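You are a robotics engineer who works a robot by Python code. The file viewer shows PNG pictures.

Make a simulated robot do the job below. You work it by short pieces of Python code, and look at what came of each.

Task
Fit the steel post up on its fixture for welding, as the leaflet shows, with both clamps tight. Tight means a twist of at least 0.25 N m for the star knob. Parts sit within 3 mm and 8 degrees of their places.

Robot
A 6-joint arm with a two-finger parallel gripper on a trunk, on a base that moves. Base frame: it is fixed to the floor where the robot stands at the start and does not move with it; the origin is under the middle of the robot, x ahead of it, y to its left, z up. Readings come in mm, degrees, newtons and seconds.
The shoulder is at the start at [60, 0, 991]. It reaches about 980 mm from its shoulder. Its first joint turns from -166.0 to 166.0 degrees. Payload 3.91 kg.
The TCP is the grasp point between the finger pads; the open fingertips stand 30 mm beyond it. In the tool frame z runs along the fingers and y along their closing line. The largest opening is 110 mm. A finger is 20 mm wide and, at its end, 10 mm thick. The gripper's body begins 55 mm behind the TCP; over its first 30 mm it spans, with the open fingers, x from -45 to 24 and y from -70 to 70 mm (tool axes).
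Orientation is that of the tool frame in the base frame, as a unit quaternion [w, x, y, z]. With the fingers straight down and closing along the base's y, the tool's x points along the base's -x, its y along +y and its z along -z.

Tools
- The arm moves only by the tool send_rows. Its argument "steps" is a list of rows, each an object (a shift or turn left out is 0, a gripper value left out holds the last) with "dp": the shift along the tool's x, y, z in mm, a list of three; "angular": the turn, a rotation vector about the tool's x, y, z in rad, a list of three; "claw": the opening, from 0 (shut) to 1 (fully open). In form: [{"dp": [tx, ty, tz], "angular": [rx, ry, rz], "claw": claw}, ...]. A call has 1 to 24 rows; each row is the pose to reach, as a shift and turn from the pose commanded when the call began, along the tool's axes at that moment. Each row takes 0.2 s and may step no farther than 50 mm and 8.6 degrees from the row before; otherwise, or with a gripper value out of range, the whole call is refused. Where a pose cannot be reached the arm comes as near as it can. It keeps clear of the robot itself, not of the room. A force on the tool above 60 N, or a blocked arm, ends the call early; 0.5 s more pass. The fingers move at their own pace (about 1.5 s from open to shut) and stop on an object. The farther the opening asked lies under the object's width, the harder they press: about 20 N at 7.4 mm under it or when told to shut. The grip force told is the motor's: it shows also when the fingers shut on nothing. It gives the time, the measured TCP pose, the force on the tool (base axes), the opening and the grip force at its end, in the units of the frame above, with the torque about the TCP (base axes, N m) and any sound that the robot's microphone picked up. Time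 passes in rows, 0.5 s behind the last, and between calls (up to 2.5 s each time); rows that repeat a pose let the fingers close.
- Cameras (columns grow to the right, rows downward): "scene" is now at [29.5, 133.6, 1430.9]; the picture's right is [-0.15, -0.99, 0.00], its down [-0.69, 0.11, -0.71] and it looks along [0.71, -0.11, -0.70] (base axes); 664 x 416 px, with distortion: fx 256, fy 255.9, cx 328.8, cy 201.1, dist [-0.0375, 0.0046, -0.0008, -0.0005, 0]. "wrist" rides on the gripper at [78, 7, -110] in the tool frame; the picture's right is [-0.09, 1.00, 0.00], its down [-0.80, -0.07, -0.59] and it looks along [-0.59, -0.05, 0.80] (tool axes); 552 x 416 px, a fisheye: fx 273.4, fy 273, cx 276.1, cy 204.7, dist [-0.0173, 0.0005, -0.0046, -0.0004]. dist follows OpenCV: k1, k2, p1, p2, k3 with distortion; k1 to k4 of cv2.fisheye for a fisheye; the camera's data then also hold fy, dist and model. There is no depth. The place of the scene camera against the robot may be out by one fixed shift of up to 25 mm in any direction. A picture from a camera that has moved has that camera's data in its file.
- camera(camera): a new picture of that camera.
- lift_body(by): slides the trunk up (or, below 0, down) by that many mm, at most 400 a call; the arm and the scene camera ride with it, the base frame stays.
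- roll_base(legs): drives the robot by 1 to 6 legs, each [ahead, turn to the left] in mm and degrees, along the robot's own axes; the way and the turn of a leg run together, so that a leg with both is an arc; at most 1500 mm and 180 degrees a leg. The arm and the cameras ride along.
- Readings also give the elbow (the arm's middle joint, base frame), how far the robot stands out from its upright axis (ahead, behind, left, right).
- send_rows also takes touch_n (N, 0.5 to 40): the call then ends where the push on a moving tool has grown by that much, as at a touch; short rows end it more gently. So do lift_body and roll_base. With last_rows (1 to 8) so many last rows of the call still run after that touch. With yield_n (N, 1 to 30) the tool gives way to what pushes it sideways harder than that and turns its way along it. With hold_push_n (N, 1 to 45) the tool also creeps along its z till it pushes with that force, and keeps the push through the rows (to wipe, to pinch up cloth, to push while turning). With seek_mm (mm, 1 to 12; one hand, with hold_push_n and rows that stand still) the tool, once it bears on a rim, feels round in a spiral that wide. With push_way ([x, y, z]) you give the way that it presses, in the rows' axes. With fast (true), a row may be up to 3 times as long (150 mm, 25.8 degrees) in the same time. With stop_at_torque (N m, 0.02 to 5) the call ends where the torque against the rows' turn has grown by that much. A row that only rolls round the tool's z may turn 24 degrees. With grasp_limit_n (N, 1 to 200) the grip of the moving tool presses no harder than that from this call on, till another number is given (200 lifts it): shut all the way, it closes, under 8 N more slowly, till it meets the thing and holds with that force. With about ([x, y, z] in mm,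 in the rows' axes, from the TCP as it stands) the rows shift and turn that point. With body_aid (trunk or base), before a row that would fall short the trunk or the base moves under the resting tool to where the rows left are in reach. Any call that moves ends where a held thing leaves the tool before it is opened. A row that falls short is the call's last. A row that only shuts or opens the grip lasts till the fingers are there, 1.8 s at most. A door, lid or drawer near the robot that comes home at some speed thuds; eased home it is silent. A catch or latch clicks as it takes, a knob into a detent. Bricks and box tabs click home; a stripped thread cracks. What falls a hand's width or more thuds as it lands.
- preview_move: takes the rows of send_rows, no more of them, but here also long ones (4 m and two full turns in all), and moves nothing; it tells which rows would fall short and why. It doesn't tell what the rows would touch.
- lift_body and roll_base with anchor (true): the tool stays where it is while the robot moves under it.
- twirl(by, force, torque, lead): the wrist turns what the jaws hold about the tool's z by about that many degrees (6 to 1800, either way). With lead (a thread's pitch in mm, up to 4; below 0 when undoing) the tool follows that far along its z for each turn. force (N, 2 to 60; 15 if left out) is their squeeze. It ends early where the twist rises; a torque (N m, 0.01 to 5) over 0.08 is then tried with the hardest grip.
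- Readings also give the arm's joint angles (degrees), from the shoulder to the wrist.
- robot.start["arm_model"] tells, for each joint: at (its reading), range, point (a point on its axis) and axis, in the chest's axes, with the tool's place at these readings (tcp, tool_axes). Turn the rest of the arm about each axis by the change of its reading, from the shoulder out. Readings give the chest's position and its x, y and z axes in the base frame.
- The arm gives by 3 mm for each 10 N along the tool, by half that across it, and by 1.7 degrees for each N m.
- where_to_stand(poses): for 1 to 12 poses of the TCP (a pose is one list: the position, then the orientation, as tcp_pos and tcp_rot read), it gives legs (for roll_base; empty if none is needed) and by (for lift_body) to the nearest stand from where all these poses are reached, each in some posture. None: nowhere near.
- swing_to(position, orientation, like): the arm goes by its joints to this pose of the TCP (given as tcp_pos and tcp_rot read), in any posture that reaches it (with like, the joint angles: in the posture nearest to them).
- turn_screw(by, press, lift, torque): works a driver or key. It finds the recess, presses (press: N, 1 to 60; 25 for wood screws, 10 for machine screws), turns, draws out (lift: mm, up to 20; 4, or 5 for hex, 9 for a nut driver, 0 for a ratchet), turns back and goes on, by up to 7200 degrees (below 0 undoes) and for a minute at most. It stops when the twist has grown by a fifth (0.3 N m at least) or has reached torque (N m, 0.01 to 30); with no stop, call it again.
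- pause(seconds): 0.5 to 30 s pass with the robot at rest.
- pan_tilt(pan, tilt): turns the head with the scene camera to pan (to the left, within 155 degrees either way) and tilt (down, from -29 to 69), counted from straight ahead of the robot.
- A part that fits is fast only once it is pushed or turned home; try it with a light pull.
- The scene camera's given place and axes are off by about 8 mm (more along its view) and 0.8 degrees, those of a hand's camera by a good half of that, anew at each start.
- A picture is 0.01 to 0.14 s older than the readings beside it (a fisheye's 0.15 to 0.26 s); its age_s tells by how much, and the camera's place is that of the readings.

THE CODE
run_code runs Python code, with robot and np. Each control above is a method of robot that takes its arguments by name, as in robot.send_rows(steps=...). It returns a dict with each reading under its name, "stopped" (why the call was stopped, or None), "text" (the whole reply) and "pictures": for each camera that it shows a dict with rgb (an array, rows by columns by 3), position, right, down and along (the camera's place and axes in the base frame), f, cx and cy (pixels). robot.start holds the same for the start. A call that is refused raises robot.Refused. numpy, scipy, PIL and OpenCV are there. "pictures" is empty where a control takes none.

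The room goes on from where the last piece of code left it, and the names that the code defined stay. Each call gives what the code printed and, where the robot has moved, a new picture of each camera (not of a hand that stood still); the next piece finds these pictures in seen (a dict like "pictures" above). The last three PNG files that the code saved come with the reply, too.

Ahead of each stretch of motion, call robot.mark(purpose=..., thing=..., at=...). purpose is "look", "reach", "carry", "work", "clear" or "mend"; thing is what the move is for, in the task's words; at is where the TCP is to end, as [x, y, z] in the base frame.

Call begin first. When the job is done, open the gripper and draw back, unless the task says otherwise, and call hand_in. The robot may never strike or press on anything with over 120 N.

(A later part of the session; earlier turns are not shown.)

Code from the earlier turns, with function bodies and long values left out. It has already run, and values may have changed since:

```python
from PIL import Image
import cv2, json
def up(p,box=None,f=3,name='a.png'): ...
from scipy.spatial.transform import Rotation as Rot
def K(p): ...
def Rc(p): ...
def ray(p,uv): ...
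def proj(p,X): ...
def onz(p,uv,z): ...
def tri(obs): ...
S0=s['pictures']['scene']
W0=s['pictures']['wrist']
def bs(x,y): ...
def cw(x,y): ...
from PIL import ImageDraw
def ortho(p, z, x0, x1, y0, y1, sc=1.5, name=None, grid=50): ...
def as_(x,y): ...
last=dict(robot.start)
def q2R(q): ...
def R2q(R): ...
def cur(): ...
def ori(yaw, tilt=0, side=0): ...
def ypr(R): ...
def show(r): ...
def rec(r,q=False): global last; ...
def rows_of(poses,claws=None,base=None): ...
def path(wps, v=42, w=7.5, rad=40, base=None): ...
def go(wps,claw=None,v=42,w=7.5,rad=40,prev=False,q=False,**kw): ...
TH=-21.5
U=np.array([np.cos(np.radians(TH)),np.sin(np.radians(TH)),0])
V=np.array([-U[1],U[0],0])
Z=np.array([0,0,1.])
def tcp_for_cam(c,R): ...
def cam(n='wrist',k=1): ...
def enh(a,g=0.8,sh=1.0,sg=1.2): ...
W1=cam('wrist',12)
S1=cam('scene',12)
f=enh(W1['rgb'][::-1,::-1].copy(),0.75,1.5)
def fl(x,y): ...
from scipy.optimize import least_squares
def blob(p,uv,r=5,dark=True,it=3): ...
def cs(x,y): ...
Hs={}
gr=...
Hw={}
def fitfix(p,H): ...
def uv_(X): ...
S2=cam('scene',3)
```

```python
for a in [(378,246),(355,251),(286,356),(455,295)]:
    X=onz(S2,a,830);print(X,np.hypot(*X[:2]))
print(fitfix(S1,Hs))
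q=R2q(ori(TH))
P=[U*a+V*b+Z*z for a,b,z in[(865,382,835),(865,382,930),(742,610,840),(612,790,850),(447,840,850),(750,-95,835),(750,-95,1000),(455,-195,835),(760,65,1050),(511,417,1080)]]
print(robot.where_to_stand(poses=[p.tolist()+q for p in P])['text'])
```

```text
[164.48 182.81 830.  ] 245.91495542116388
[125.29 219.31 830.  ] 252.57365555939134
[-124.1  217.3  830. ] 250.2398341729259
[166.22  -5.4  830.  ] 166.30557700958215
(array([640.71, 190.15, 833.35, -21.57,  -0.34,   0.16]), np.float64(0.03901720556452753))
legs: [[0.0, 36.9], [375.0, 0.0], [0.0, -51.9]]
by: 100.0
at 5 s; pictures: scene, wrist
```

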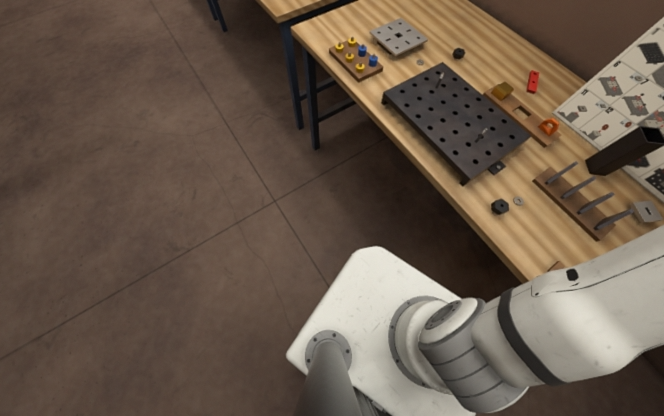

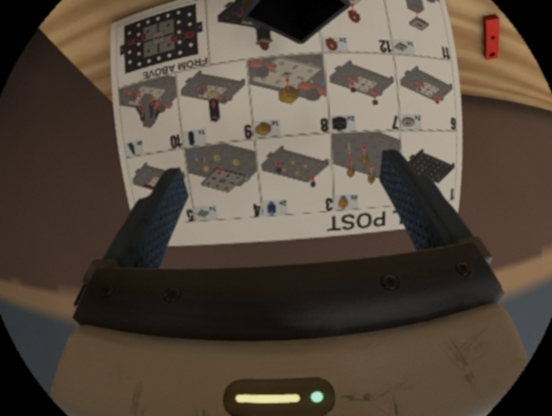

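```python
p=np.array([500,-120,1060.])
robot.mark(purpose='clear',thing='leaflet',at=p.tolist())
r=go([(p,ori(-10,0))])
W2=cam('wrist',8)
def flip(p,box=None,f=3,name='a.png',g=0.8,sh=1.0): up(enh(p['rgb'][::-1,::-1].copy(),g,sh),box or (0,130,552,416),f,name)
flip(W2)
```

```text
t 7.1 pos [500.2, -119.7, 1060.2] ypr [-10.1, 0.01, -0.11] F [0.0, 0.5, -0.7] M [0.0, 0.03, 0.01] w 109.9 g 0.1 stop None
   > joints allow a turn about the tool's z of: [170.0, -160.0]
at 7 s; pictures: scene, wrist, a.png
```

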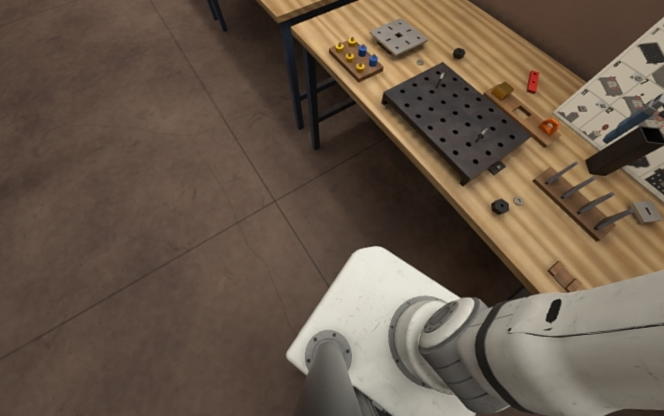

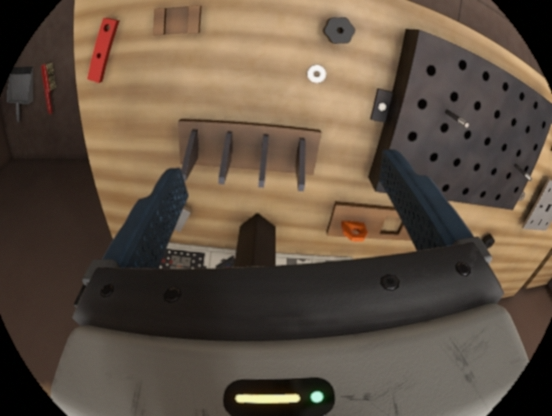

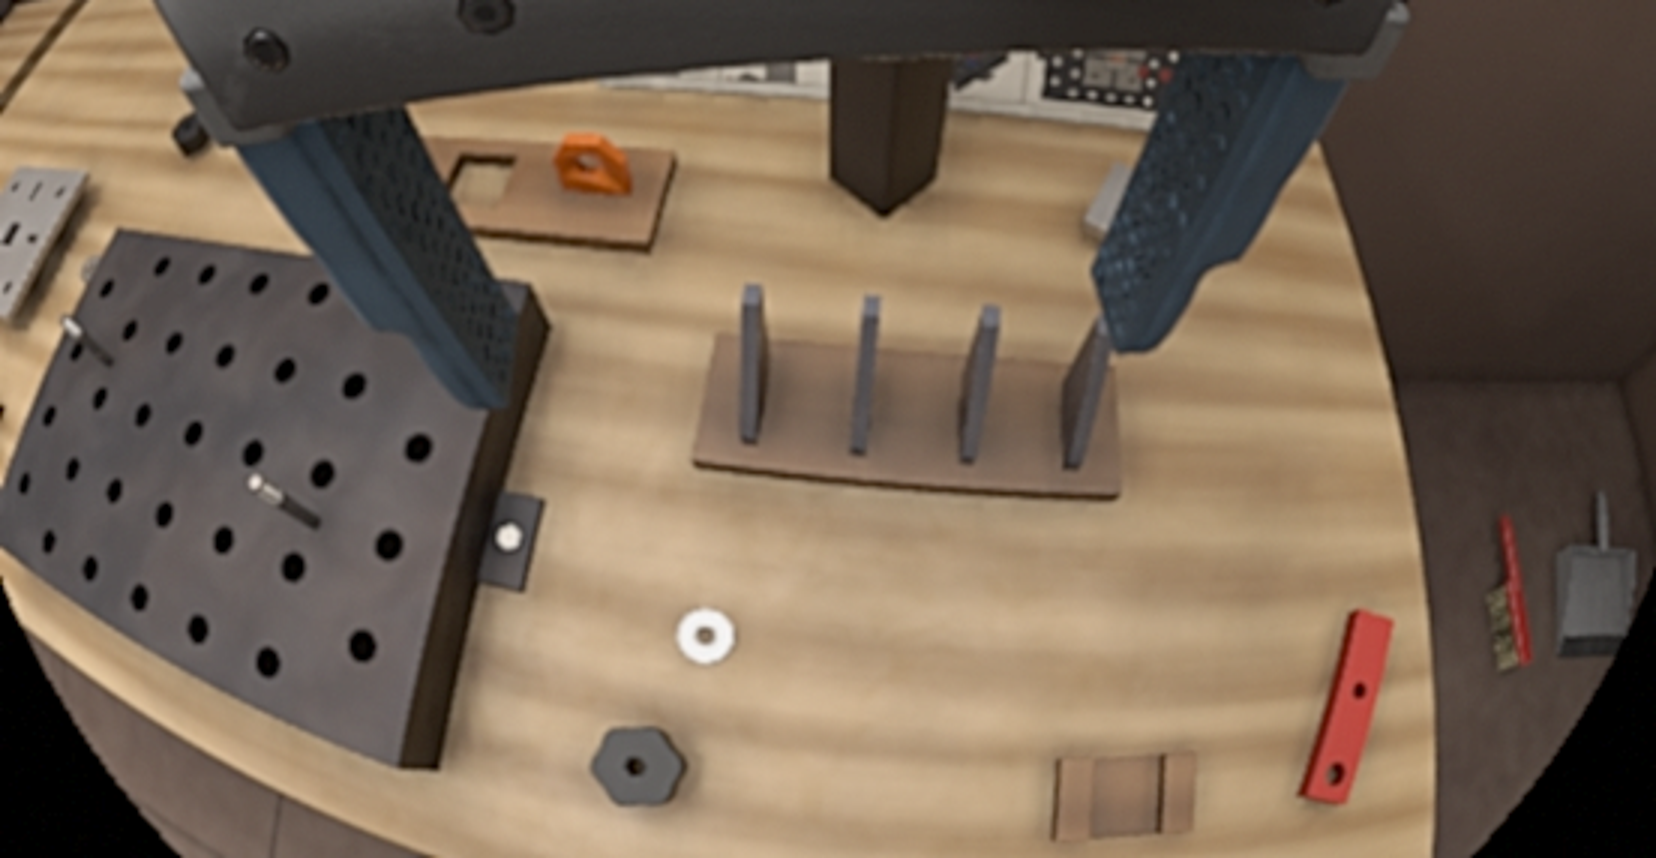

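```python
pe=U*(75+500)+V*(300-120)+Z*1060
robot.mark(purpose='reach',thing='stand before the fixture',at=pe.tolist())
r=rec(robot.roll_base(legs=[[0,68.7],[225,0],[118,-90]]))
print(r['text'])
r=rec(robot.pan_tilt(pan=0,tilt=48))
W3=cam('wrist',8);S3=cam('scene',8);flip(W3)
```

```text
t 16.1 pos [612.5, -18.3, 1059.6] ypr [-31.21, 0.03, -0.11] F [0.0, 0.4, 0.0] M [-0.01, 0.0, 0.01] w 109.9 g 0.2 stop None
time_s: 16.1
tcp_pos: [612.5, -18.3, 1059.6]
tcp_rot: [0.0, 0.269, 0.963, -0.001]
force: [0.0, 0.4, 0.0]
moment: [-0.01, 0.0, 0.01]
width: 109.9
grasp_force: 0.2
joint angles: [15.4, 9.3, 0.0, 104.4, -0.1, 66.3, -5.3]
elbow: [327.5, 193.3, 1378.2]
trunk travel left (down, up): [-416.0, 194.0]
robot x, y, heading: [188.1, 274.8, -21.0]
stands out: [549.0, 260.0, 273.0, 263.0]
chest position: [189.5, 274.6, 989.4]
chest axes: [[0.9331, -0.3596, 0.0], [0.3596, 0.9331, -0.0001], [0.0, 0.0001, 1.0]]
head pan, tilt: [34.9, 65.9]
t 17.5 pos [612.4, -18.4, 1059.5] ypr [-31.21, 0.03, -0.11] F [-0.2, 0.4, -0.4] M [-0.02, 0.0, 0.01] w 109.9 g 0.1 stop None
at 18 s; pictures: scene, wrist, a.png
```

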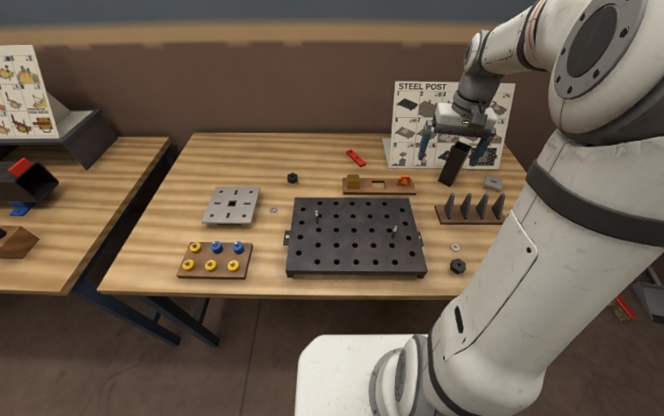

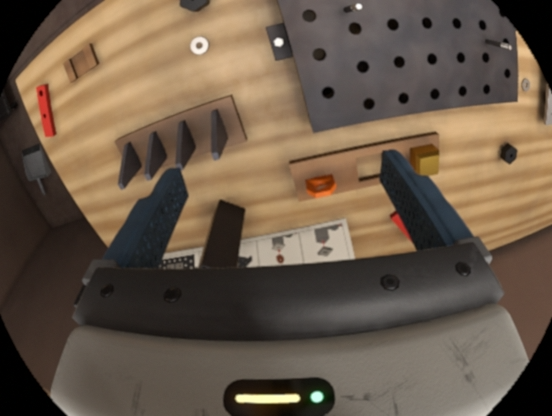

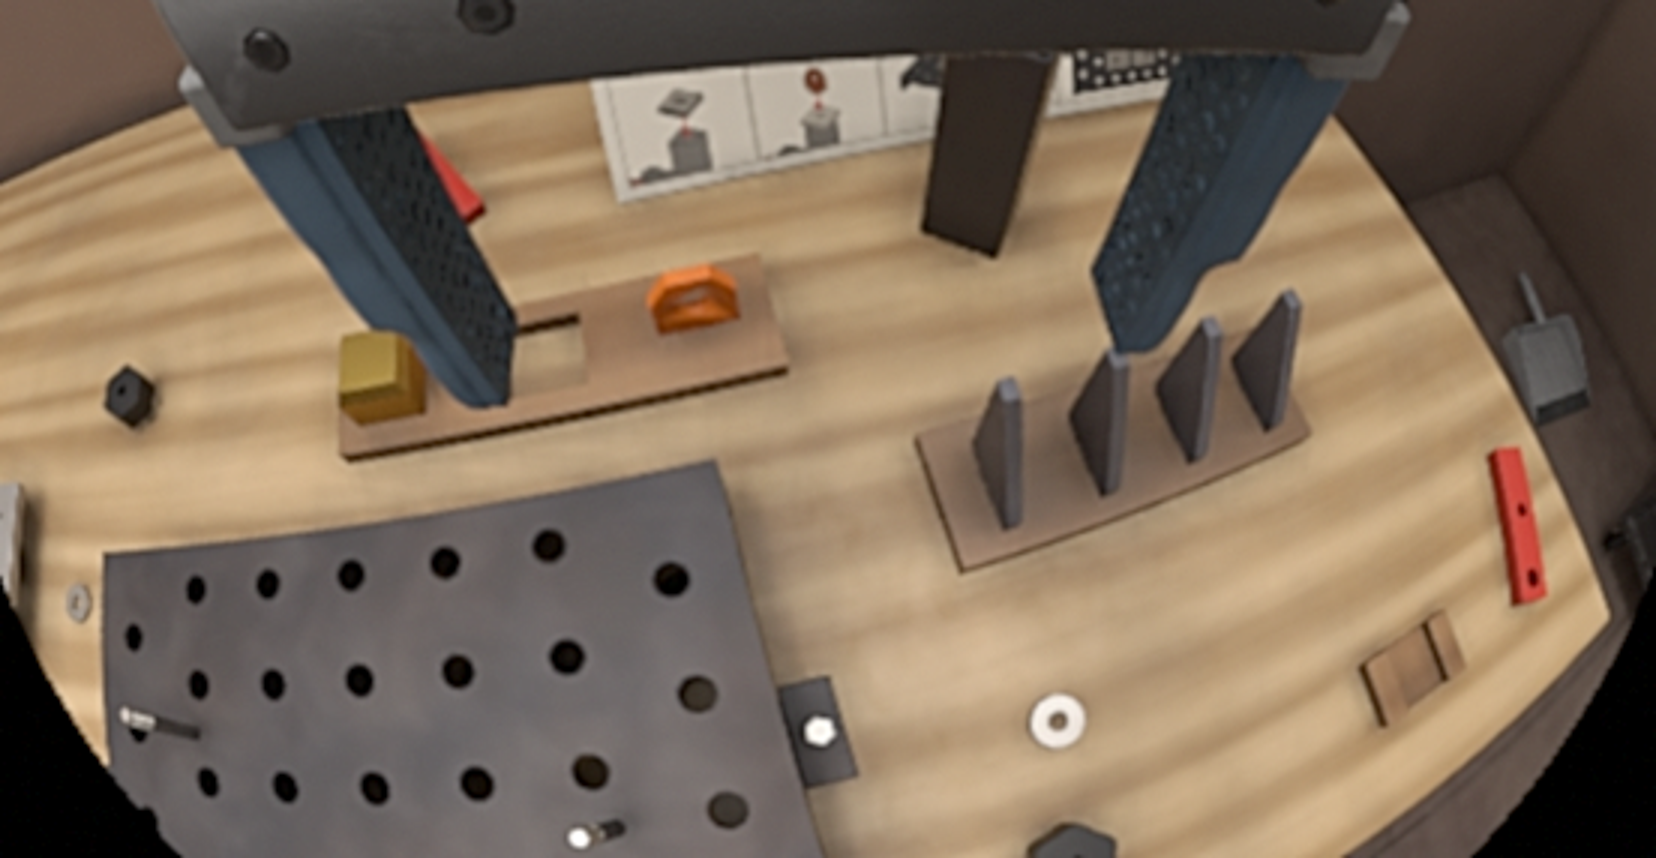

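```python
HOLES=[(a,b) for a in range(-100,101,50) for b in range(-100,101,50)]+[(a,b) for a in(-75,-25,25,75) for b in(-150,150)]
def fixpt(x,k): 
    k=np.atleast_2d(np.array(k,float));k=np.c_[k,np.zeros(len(k))] if k.shape[1]==2 else k
    r=Rot.from_euler('ZYX',x[3:],degrees=True).apply(k)+x[:3];return r if len(r)>1 else r[0]
def samp(p,X,ch=None):
    uv=proj(p,X).astype(np.float32);im=p['rgb'].astype(np.float32)
    if ch is None: im=im.mean(2)
    elif ch!='rgb': im=im@np.array(ch,np.float32)
    return cv2.remap(im,uv[...,0],uv[...,1],cv2.INTER_CUBIC)
def holefind(p,X,r=7,R=13,it=4):
    X=np.array(X,float);g=np.arange(-R,R+.01,.25);a,b=np.meshgrid(g,g,indexing='ij');rr=np.hypot(a,b)
    for _ in range(it):
        I=samp(p,X+np.stack([a,b,0*a],-1));ring=I[(rr>R-2)&(rr<R)];bg=np.median(ring);mn=np.percentile(I[rr<R],8)
        if bg-mn<12:return None
        w=np.clip((bg-I)/(bg-mn)-0.25,0,0.5)*2*(rr<R)
        X=X+[(w*a).sum()/w.sum(),(w*b).sum()/w.sum(),0]
    rad=np.sqrt(w.sum()*.0625/np.pi)
    if ring.std()>0.12*(bg-mn) or abs(rad-r)>1.2:return None
    return X,rad
def holes(p,x,skip=()):
    H={};rs=[]
    for k in HOLES:
        if k in skip: continue
        uv=proj(p,fixpt(x,k));h,w=p['rgb'].shape[:2]
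        if not(5<uv[0]<w-5 and 5<uv[1]<h-5):continue
        o=holefind(p,fixpt(x,k))
        if o is not None:H[k]=proj(p,o[0]);rs.append(o[1])
    return H,np.median(rs) if rs else 0
x0=fitfix(W0,Hw)[0];xs=fitfix(S1,Hs)[0]
for n,p,x in[('W0',W0,x0),('W2',W2,x0),('W3',W3,x0),('S1',S1,xs),('S2',S2,xs),('S3',S3,xs)]:
    H,r_=holes(p,x)
    if len(H)<5: print(n,'few',len(H));continue
    x1=fitfix(p,H)[0];H,r_=holes(p,x1);p['H']=H;print(n,len(H),r_,fitfix(p,H))
for p in(W1,W2,W3):
    t,R=p['tcp'];print(R.inv().apply(p['position']-t),np.round(R.inv().as_matrix()@Rc(p),4).T.tolist())
```

```text
W0 23 7.162614 (array([628.89, 201.03, 837.26, -21.  ,  -0.08,   0.04]), np.float64(0.04247677755891998))
W2 30 7.1260014 (array([628.65, 200.58, 835.32, -21.24,   0.13,  -0.05]), np.float64(0.041855657760658964))
W3 19 7.469953 (array([628.99, 201.6 , 835.43, -20.93,   0.08,   0.03]), np.float64(0.044529467974547356))
S1 31 7.184944 (array([640.71, 190.15, 833.42, -21.57,  -0.33,   0.16]), np.float64(0.044071356637560496))
S2 31 7.1646295 (array([633.72, 197.66, 829.62, -21.63,  -0.09,   0.21]), np.float64(0.04016081839936133))
S3 31 7.2779417 (array([637.48, 187.67, 831.79, -21.56,  -0.29,   0.13]), np.float64(0.041688532476263744))
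[  78.25    5.82 -110.32] [[-0.0888, 0.9961, 0.0001], [-0.8022, -0.0714, -0.5928], [-0.5905, -0.0527, 0.8053]]
[  76.7     6.23 -110.23] [[-0.0877, 0.9961, 0.0019], [-0.801, -0.0694, -0.5946], [-0.5922, -0.0536, 0.804]]
[  76.99    6.53 -110.35] [[-0.0865, 0.9963, 0.0023], [-0.8041, -0.0684, -0.5905], [-0.5882, -0.0529, 0.807]]
at 18 s; pictures: none, as the robot has not moved
```

```python
Wm=np.mean([p['rgb'].astype(float) for p in (W2,W3)],0).astype(np.uint8)
a=Image.fromarray(enh(W3['rgb'],0.55,0.7)).crop((130,150,210,230)).resize((800,800),Image.BICUBIC)
b=Image.fromarray(enh(W3['rgb'],0.55,0.7)).crop((365,135,445,215)).resize((800,800),Image.BICUBIC)
def cat(ims,name):
    o=Image.new('RGB',(sum(i.width for i in ims),max(i.height for i in ims)));x=0
    for i in ims:o.paste(i,(x,0));x+=i.width
    o.save(name)
Rn=Rot.from_matrix([p['tcp'][1].inv().as_matrix()@Rc(p) for p in(W1,W2,W3)]).mean()
pt=dict(W3);pt['position']=np.array([77.4,6.4,-110.4]);M=Rn.as_matrix();pt['right'],pt['down'],pt['along']=M.T
for im,o,sg in((a,(130,150),-1),(b,(365,135),1)):
    d=ImageDraw.Draw(im)
    for x in(-10,10):
        for y in(55,65):
            for z in (30,15,0):
                u=(proj(pt,[x,sg*y,z])-o+.5)*10;d.ellipse([u[0]-3,u[1]-3,u[0]+3,u[1]+3],fill=(255,0,0) if y==55 else (0,255,0))
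cat([a,b],'a.png')
up(enh(S3['rgb']),(165,165,315,290),8,'b.png')
```

```text
at 18 s; pictures: a.png, b.png
```

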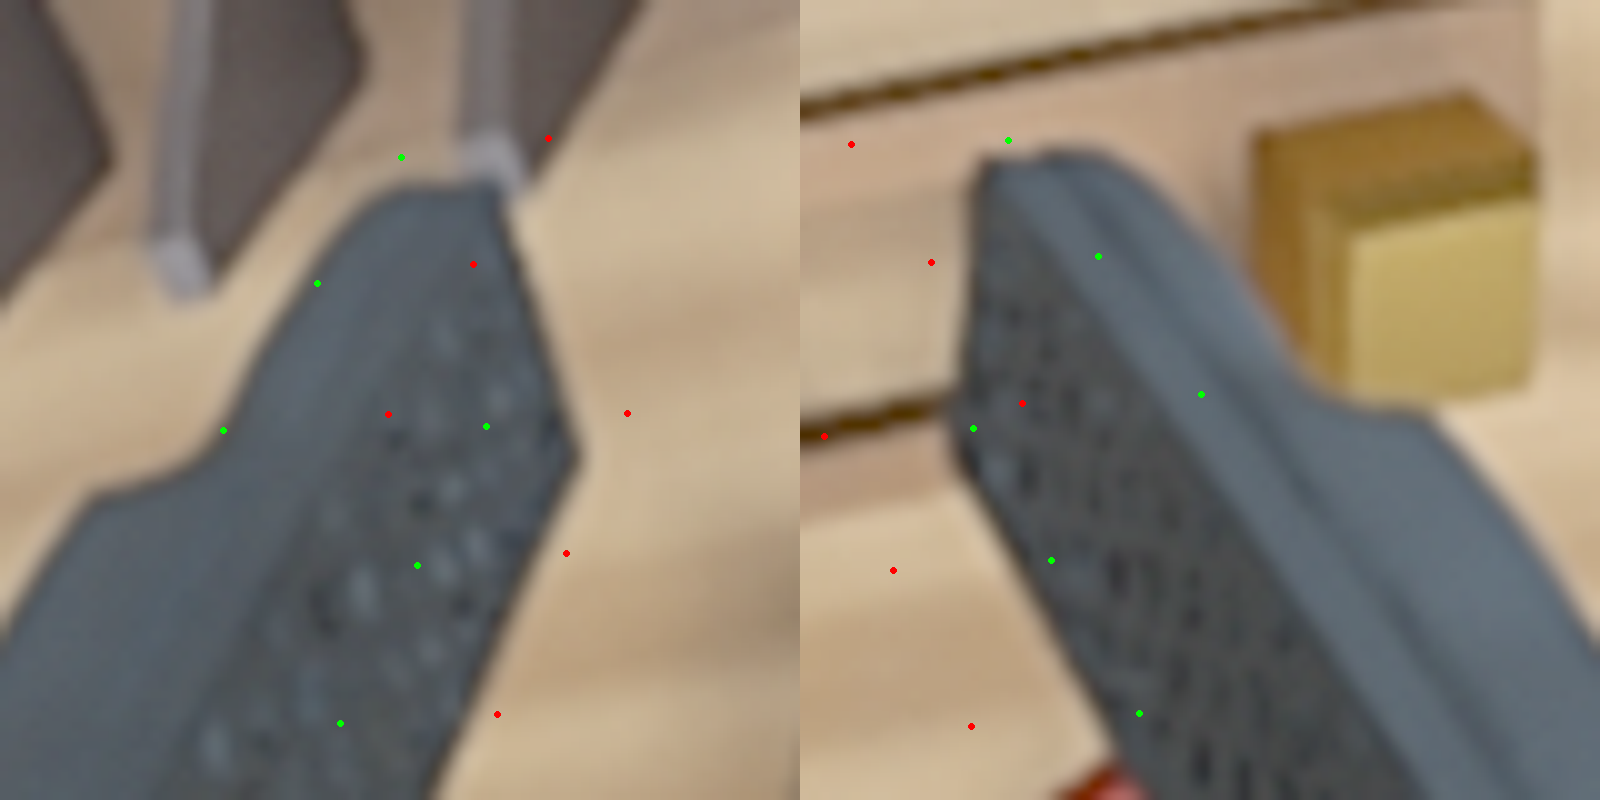

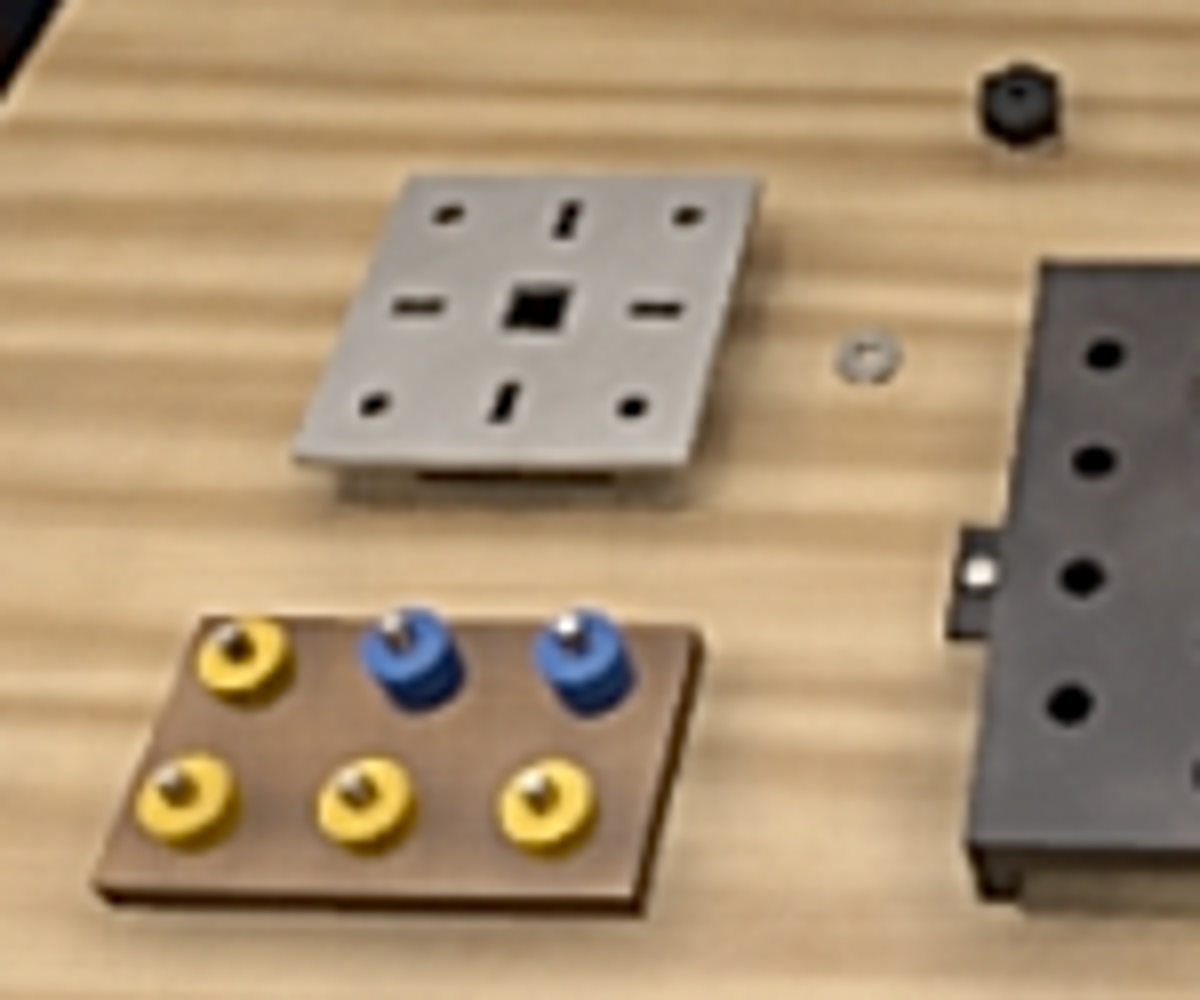

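```python
FX=np.array([629.0,201.5,835.4,-21.0,0,0])
TH=-21.0
U=np.array([np.cos(np.radians(TH)),np.sin(np.radians(TH)),0]);V=np.array([-U[1],U[0],0])
def setpose(p,pos,M):
    p=dict(p);p['position']=np.array(pos);p['right'],p['down'],p['along']=np.array(M).T;return p
def align(p,H):
    # camera pose re-fitted so that the fixture sits at FX
    x=fitfix(p,H)[0];Ra=Rot.from_euler('ZYX',FX[3:],degrees=True)*Rot.from_euler('ZYX',x[3:],degrees=True).inv()
    return setpose(p,Ra.apply(p['position']-x[:3])+FX[:3],Ra.as_matrix()@Rc(p))
S3a=align(S3,S3['H'])
def F(a,b,z): return np.array([FX[0],FX[1],0])+U*a+V*b+Z*z
def ab(X): d=np.array(X)-[FX[0],FX[1],0];return np.array([d@U,d@V,d[2]])
def c3(x,y): return (165+(x+.5)/8-.5,165+(y+.5)/8-.5)
for a in [(547,800),(365,798),(186,797),(243,657),(408,647),(580,650)]: print(ab(onz(S3a,c3(*a),825)))
for a in [(292,457),(685,462),(762,178),(410,176),(503,331),(560,332),(574,286),(518,286)]: print(ab(onz(S3a,c3(*a),830)))
p=F(-90,350,1000)
robot.mark(purpose='reach',thing='yellow locating pin',at=p.tolist())
r=go([(p,ori(TH))],claw=50)
W4=cam('wrist',8);flip(W4)
```

```text
[-106.93  318.44  825.  ]
[-107.34  378.41  825.  ]
[-108.19  437.73  825.  ]
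[-55.06 437.44 825.  ]
[-50.05 381.3  825.  ]
[-50.25 321.38 825.  ]
[ 27.02 446.23 830.  ]
[ 26.8  300.15 830.  ]
[172.94 299.27 830.  ]
[172.66 446.31 830.  ]
[ 88.83 384.31 830.  ]
[ 88.59 361.96 830.  ]
[112.43 362.44 830.  ]
[112.17 384.7  830.  ]
t 21.2 pos [671.0, 560.7, 1001.0] ypr [-20.98, -0.34, -0.06] F [-0.2, 0.3, -0.5] M [0.0, -0.01, 0.01] w 49.7 g 0.0 stop None
   > joints allow a turn about the tool's z of: [110.0, -230.0]
at 21 s; pictures: scene, wrist, a.png
```

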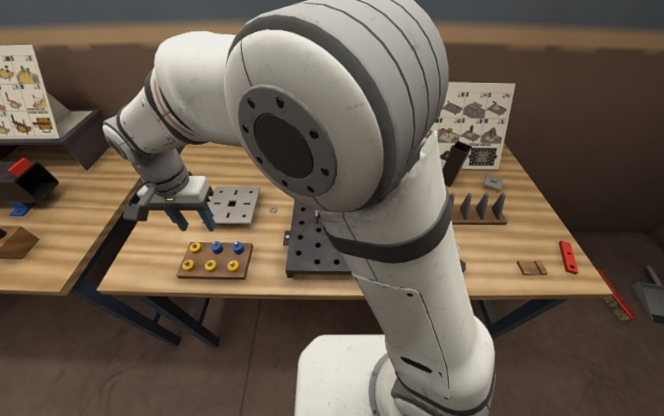

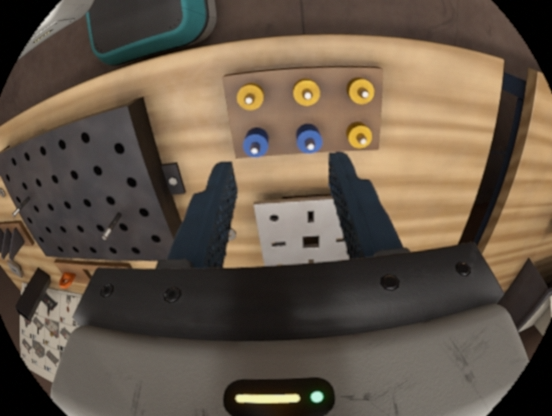

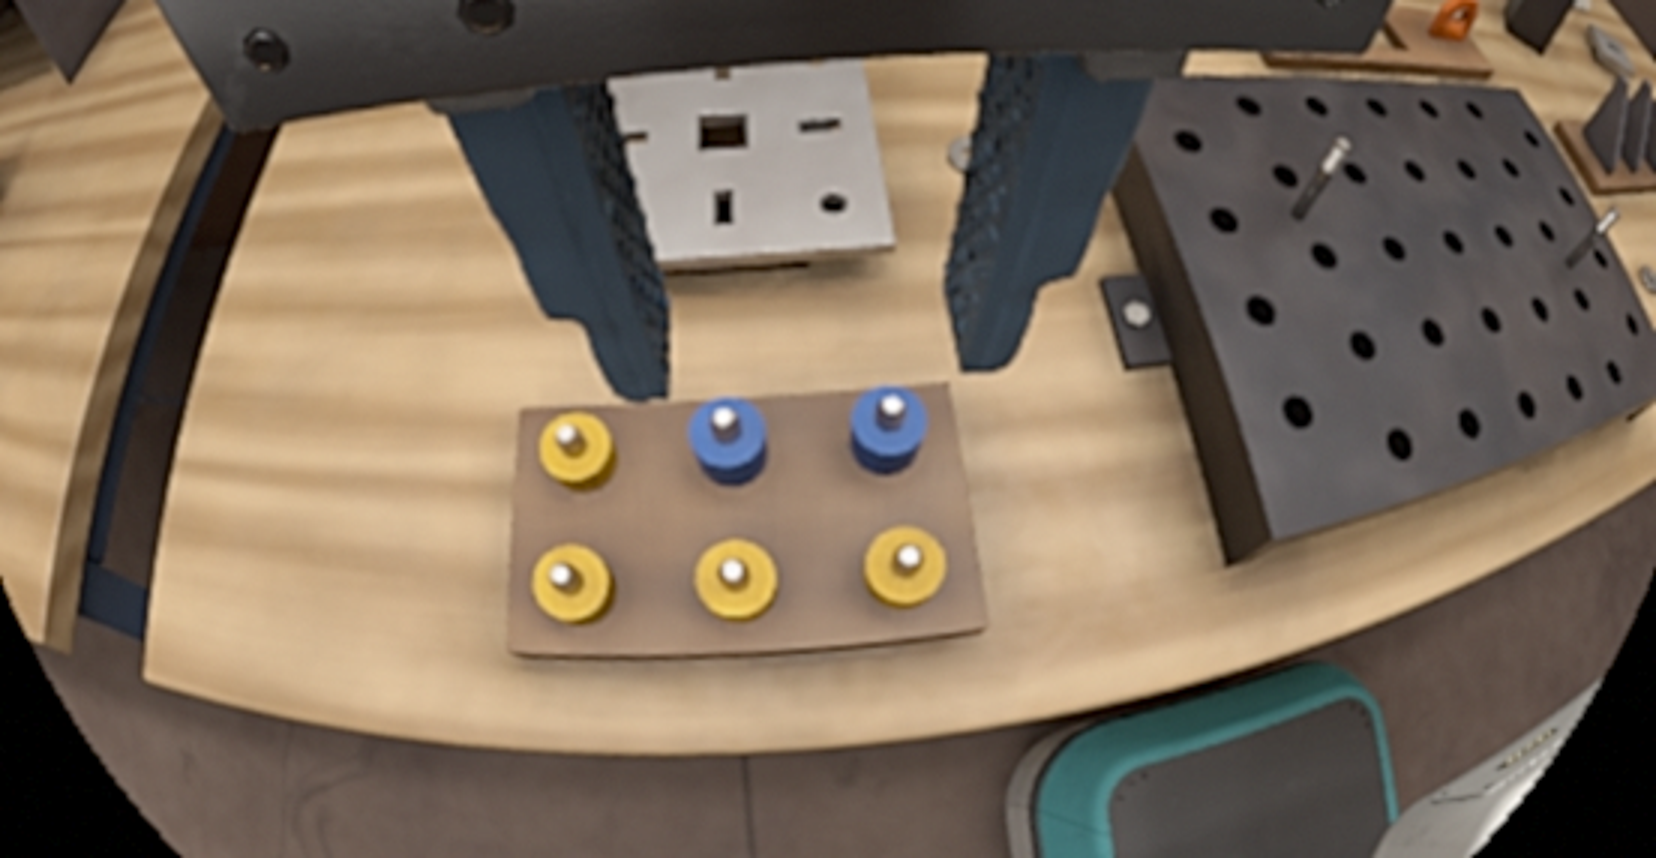

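```python
H,r_=holes(W4,FX);x1=fitfix(W4,H)[0];W4['H'],r_=holes(W4,x1);print(len(W4['H']),fitfix(W4,W4['H']))
def crop(p,x,y,n=80,f=10,g=0.55,sh=0.7): return Image.fromarray(enh(p['rgb'],g,sh)).crop((x,y,x+n,y+n)).resize((n*f,n*f),Image.BICUBIC)
cat([crop(W4,185,150),crop(W4,310,140)],'a.png')
```

```text
31 (array([634.77, 201.39, 832.63, -21.09,  -0.26,   0.51]), np.float64(0.044942570821007735))
at 21 s; pictures: a.png
```

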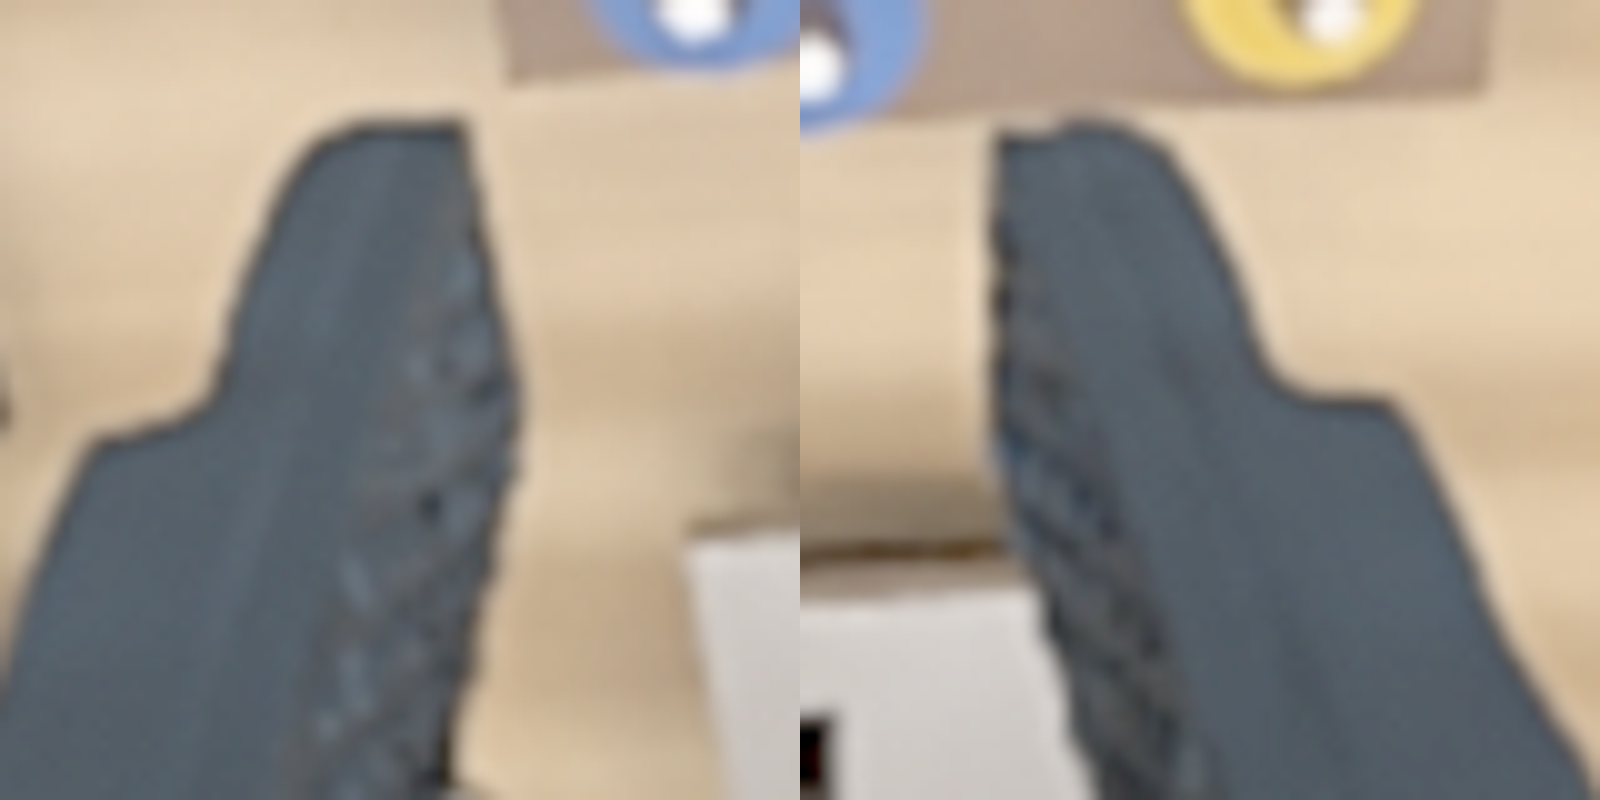

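```python
W0['tcp']=(np.array(robot.start['tcp_pos']),q2R(robot.start['tcp_rot']))
FING=[(109.9,-1,10,(179.2,167.7)),(109.9,-1,-10,(187.7,195.5)),(109.9,1,10,(382.3,150.2)),(109.9,1,-10,(379.2,178.5)),
      (49.8,-1,10,(231.3,161.4)),(49.8,-1,-10,(237.2,190.8)),(49.8,1,10,(328.8,152.5)),(49.8,1,-10,(328.3,182.3))]
HE0=np.array([77.4,6.4,-110.4])
def camtool(h): return setpose(W3,HE0+h[:3],(Rn*Rot.from_rotvec(np.radians(h[3:6]))).as_matrix())
def pnp(p):
    x=fitfix(p,p['H'])[0];Rf=Rot.from_euler('ZYX',x[3:],degrees=True)
    return Rf.inv().apply(p['position']-x[:3]),Rf.inv()*Rot.from_matrix(Rc(p))
def bundle(views,fw=1/0.4):
    P=[pnp(p) for p in views]
    def f(x,pr=False):
        h=x[:6];Rf=Rot.from_euler('ZYX',x[9:12],degrees=True);res=[h[:3]/4,h[3:]/.5,x[10:12]/.15,[x[12]/5,x[13]/1.0,x[14]/1.]]
        ct=camtool(h)
        for w,sg,xx,uv in FING:
            e=proj(ct,[xx*(1+x[14]/10),sg*(w+x[12])/2,30+x[13]])-uv;res.append(e*fw)
            if pr:print('f',e)
        for p,(t,R) in zip(views,P):
            tp,Rt=p['tcp'];Rcam=Rf*R;Rtool=Rcam*(Rn*Rot.from_rotvec(np.radians(h[3:6]))).inv()
            e1=Rf.apply(t)+x[6:9]-Rtool.apply(HE0+h[:3])-tp;e2=np.degrees((Rtool*Rt.inv()).as_rotvec())
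            res+=[e1/1.0,e2/.15]
            if pr:print(e1,e2)
        return np.concatenate(res)
    o=least_squares(f,np.r_[np.zeros(6),FX,0,0,0]);f(o.x,True);print(o.x,o.cost);print(np.sqrt(np.diag(np.linalg.inv(o.jac.T@o.jac))));return o.x
xb=bundle([W0,W2,W3,W4]);bundle([W0,W2,W3,W4],1e-4)
```

```text
f [ 0.09 -0.08]
f [ 0.27 -0.58]
f [ 0.03 -0.21]
f [0.07 0.64]
f [-0.3  -0.05]
f [-0.12 -0.52]
f [-0.27  0.33]
f [0.27 0.41]
[ 0.19  0.71 -0.67] [ 0.05 -0.02 -0.  ]
[-0.69 -0.56 -0.12] [ 0.01 -0.25  0.27]
[-0.21 -0.3   0.12] [0.06 0.1  0.02]
[0.71 0.15 0.67] [-0.27  0.25 -0.06]
[ -4.97  -1.53  11.36  -0.02  -0.46   0.58 634.66 196.12 824.38 -21.71
   0.02   0.03   1.82  -0.72  -0.72] 19.63952529022862
[0.5  0.31 1.18 0.14 0.11 0.08 0.76 0.61 1.28 0.08 0.12 0.08 0.45 0.97
 0.1 ]
f [ 7.51 -9.98]
f [ 7.11 -9.64]
f [-8.26 -8.19]
f [-7.69 -6.69]
f [ 4.3  -9.61]
f [ 4.04 -9.39]
f [-5.44 -8.11]
f [-4.58 -7.46]
[ 0.37  0.74 -0.65] [ 0.1   0.   -0.07]
[ 0.01 -0.58  0.2 ] [ 0.06 -0.25  0.2 ]
[ 0.   -0.39  0.32] [ 0.11  0.05 -0.05]
[-0.38  0.24  0.12] [-0.22  0.22 -0.13]
[ -3.88  -1.4    0.08  -0.06  -0.44   0.35 633.65 196.44 835.64 -21.58
  -0.02  -0.04   0.    -0.    -0.  ] 7.717975260805157
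[2.18 2.17 4.   0.14 0.12 0.12 2.28 2.15 4.04 0.11 0.12 0.08 5.   1.
 1.  ]
at 21 s; pictures: none, as the robot has not moved
```

```python
def setcal(x):
    global FX,TH,U,V,HEp,HEr
    FX=np.r_[x[6:10],0,0];TH=x[9];HEp=HE0+x[:3];HEr=Rn*Rot.from_rotvec(np.radians(x[3:6]))
    U=np.array([np.cos(np.radians(TH)),np.sin(np.radians(TH)),0]);V=np.array([-U[1],U[0],0])
setcal(xb)
def cal(p):
    t,R=p['tcp'];return setpose(p,t+R.apply(HEp),(R*HEr).as_matrix())
def intool(p): return setpose(p,HEp,HEr.as_matrix())
def realign():
    global S1a,S2a,S3a,W0a,W2a,W3a,W4a
    S1a,S2a,S3a,W0a,W2a,W3a,W4a=[align(p,p['H']) for p in(S1,S2,S3,W0,W2,W3,W4)]
realign()
def top(p,c,z,n=40,sc=8,g=0.8,step=10,yaw=None,sh=0.7):
    # top view round c (base frame), up = yaw direction
    yaw=TH if yaw is None else yaw;u=np.array([np.cos(np.radians(yaw)),np.sin(np.radians(yaw)),0]);v=np.array([-u[1],u[0],0])
    t=n-(np.arange(int(2*n*sc))+.5)/sc;a,b=np.meshgrid(t,t,indexing='ij')
    X=np.array([c[0],c[1],z])+a[...,None]*u+b[...,None]*v;uv=proj(p,X).astype(np.float32)
    im=Image.fromarray(cv2.remap(enh(p['rgb'],g,sh),uv[...,0],uv[...,1],cv2.INTER_CUBIC));d=ImageDraw.Draw(im)
    m=int(n//step)
    for i in range(-m,m+1):
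        for j in range(-m,m+1):
            x=(n-j*step)*sc;y=(n-i*step)*sc;l=8 if i==j==0 else 2
            d.line([x-l,y,x+l,y],fill=(0,255,0));d.line([x,y-l,x,y+l],fill=(0,255,0))
    return im
def T(*o):
    X,e=tri(o);return ab(X),np.round(e,1)
print('pin tip',T((W4a,fl(909,556)),(S3a,c3(534,788))))
print('pin top',T((W4a,fl(905,565)),(S3a,c3(544,800))))
print('blue top',T((W4a,fl(889,423)),(S3a,c3(579,648))))
print('blue tip',T((W4a,fl(892,405)),(S3a,c3(566,628))))
print('tray',T((W4a,fl(987,628)),(S3a,c3(636,897))),T((W4a,fl(947,383)),(S3a,c3(694,626))))
print('plate',T((W4a,fl(893,242)),(S3a,c3(685,462))),T((W4a,fl(833,203)),(S3a,c3(632,407))),T((W4a,fl(723,132)),(S3a,c3(539,309))))
print('studL',T((W4a,fl(1342,147)),(W3a,fl(127,716)),(W2a,fl(68,323)),(W0a,cw(988,618))))
print('studR',T((W3a,fl(579,837)),(W2a,fl(255,483)),(W0a,cw(737,501))))
print('washerA',T((W3a,fl(1058,721)),(W2a,fl(706,636)),(W0a,cw(459,355))))
print('knobA',T((W2a,fl(635,767)),(W0a,cw(491,276)),(S1a,cs(1400,707))))
print('strapA',T((W3a,fl(1522,510)),(W2a,fl(1359,690)),(W0a,cw(108,266))),T((W3a,fl(1532,578)),(W2a,fl(1334,774)),(W0a,cw(117,217))))
cat([top(W4a,F(-80,350,0),815,60,6),top(S3a,F(-80,350,0),815,60,6)],'a.png')
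cat([top(W4a,F(100,373,0),818,90,4),top(S3a,F(100,373,0),818,90,4)],'b.png')
```

```text
pin tip (array([-106.81,  320.14,  822.39]), array([0.3, 0.1]))
pin top (array([-106.87,  320.21,  812.63]), array([0.6, 0.3]))
blue top (array([-52.99, 320.05, 818.62]), array([0.5, 0.2]))
blue tip (array([-52.95, 320.28, 832.78]), array([0.3, 0.1]))
tray (array([-131.08,  289.79,  792.74]), array([0.9, 0.4])) (array([-28.25, 290.74, 795.33]), array([0., 0.]))
plate (array([ 37.75, 305.53, 805.43]), array([0.5, 0.2])) (array([ 60.92, 330.29, 807.89]), array([0., 0.])) (array([112.62, 380.39, 805.2 ]), array([0.2, 0.1]))
studL (array([ 24.62, 104.13, 872.96]), array([0.9, 1.6, 1. , 0.7]))
studR (array([ -25.07, -104.5 ,  875.22]), array([0.4, 0.3, 0.3]))
washerA (array([ -29.02, -295.07,  783.63]), array([0.1, 0.2, 0.2]))
knobA (array([ -95.64, -277.21,  802.04]), array([0.2, 0.2, 0.1]))
strapA (array([ -54.97, -615.86,  791.13]), array([0.4, 0.6, 0.7])) (array([ -96.87, -600.25,  790.9 ]), array([0.1, 0. , 0. ]))
at 21 s; pictures: a.png, b.png
```

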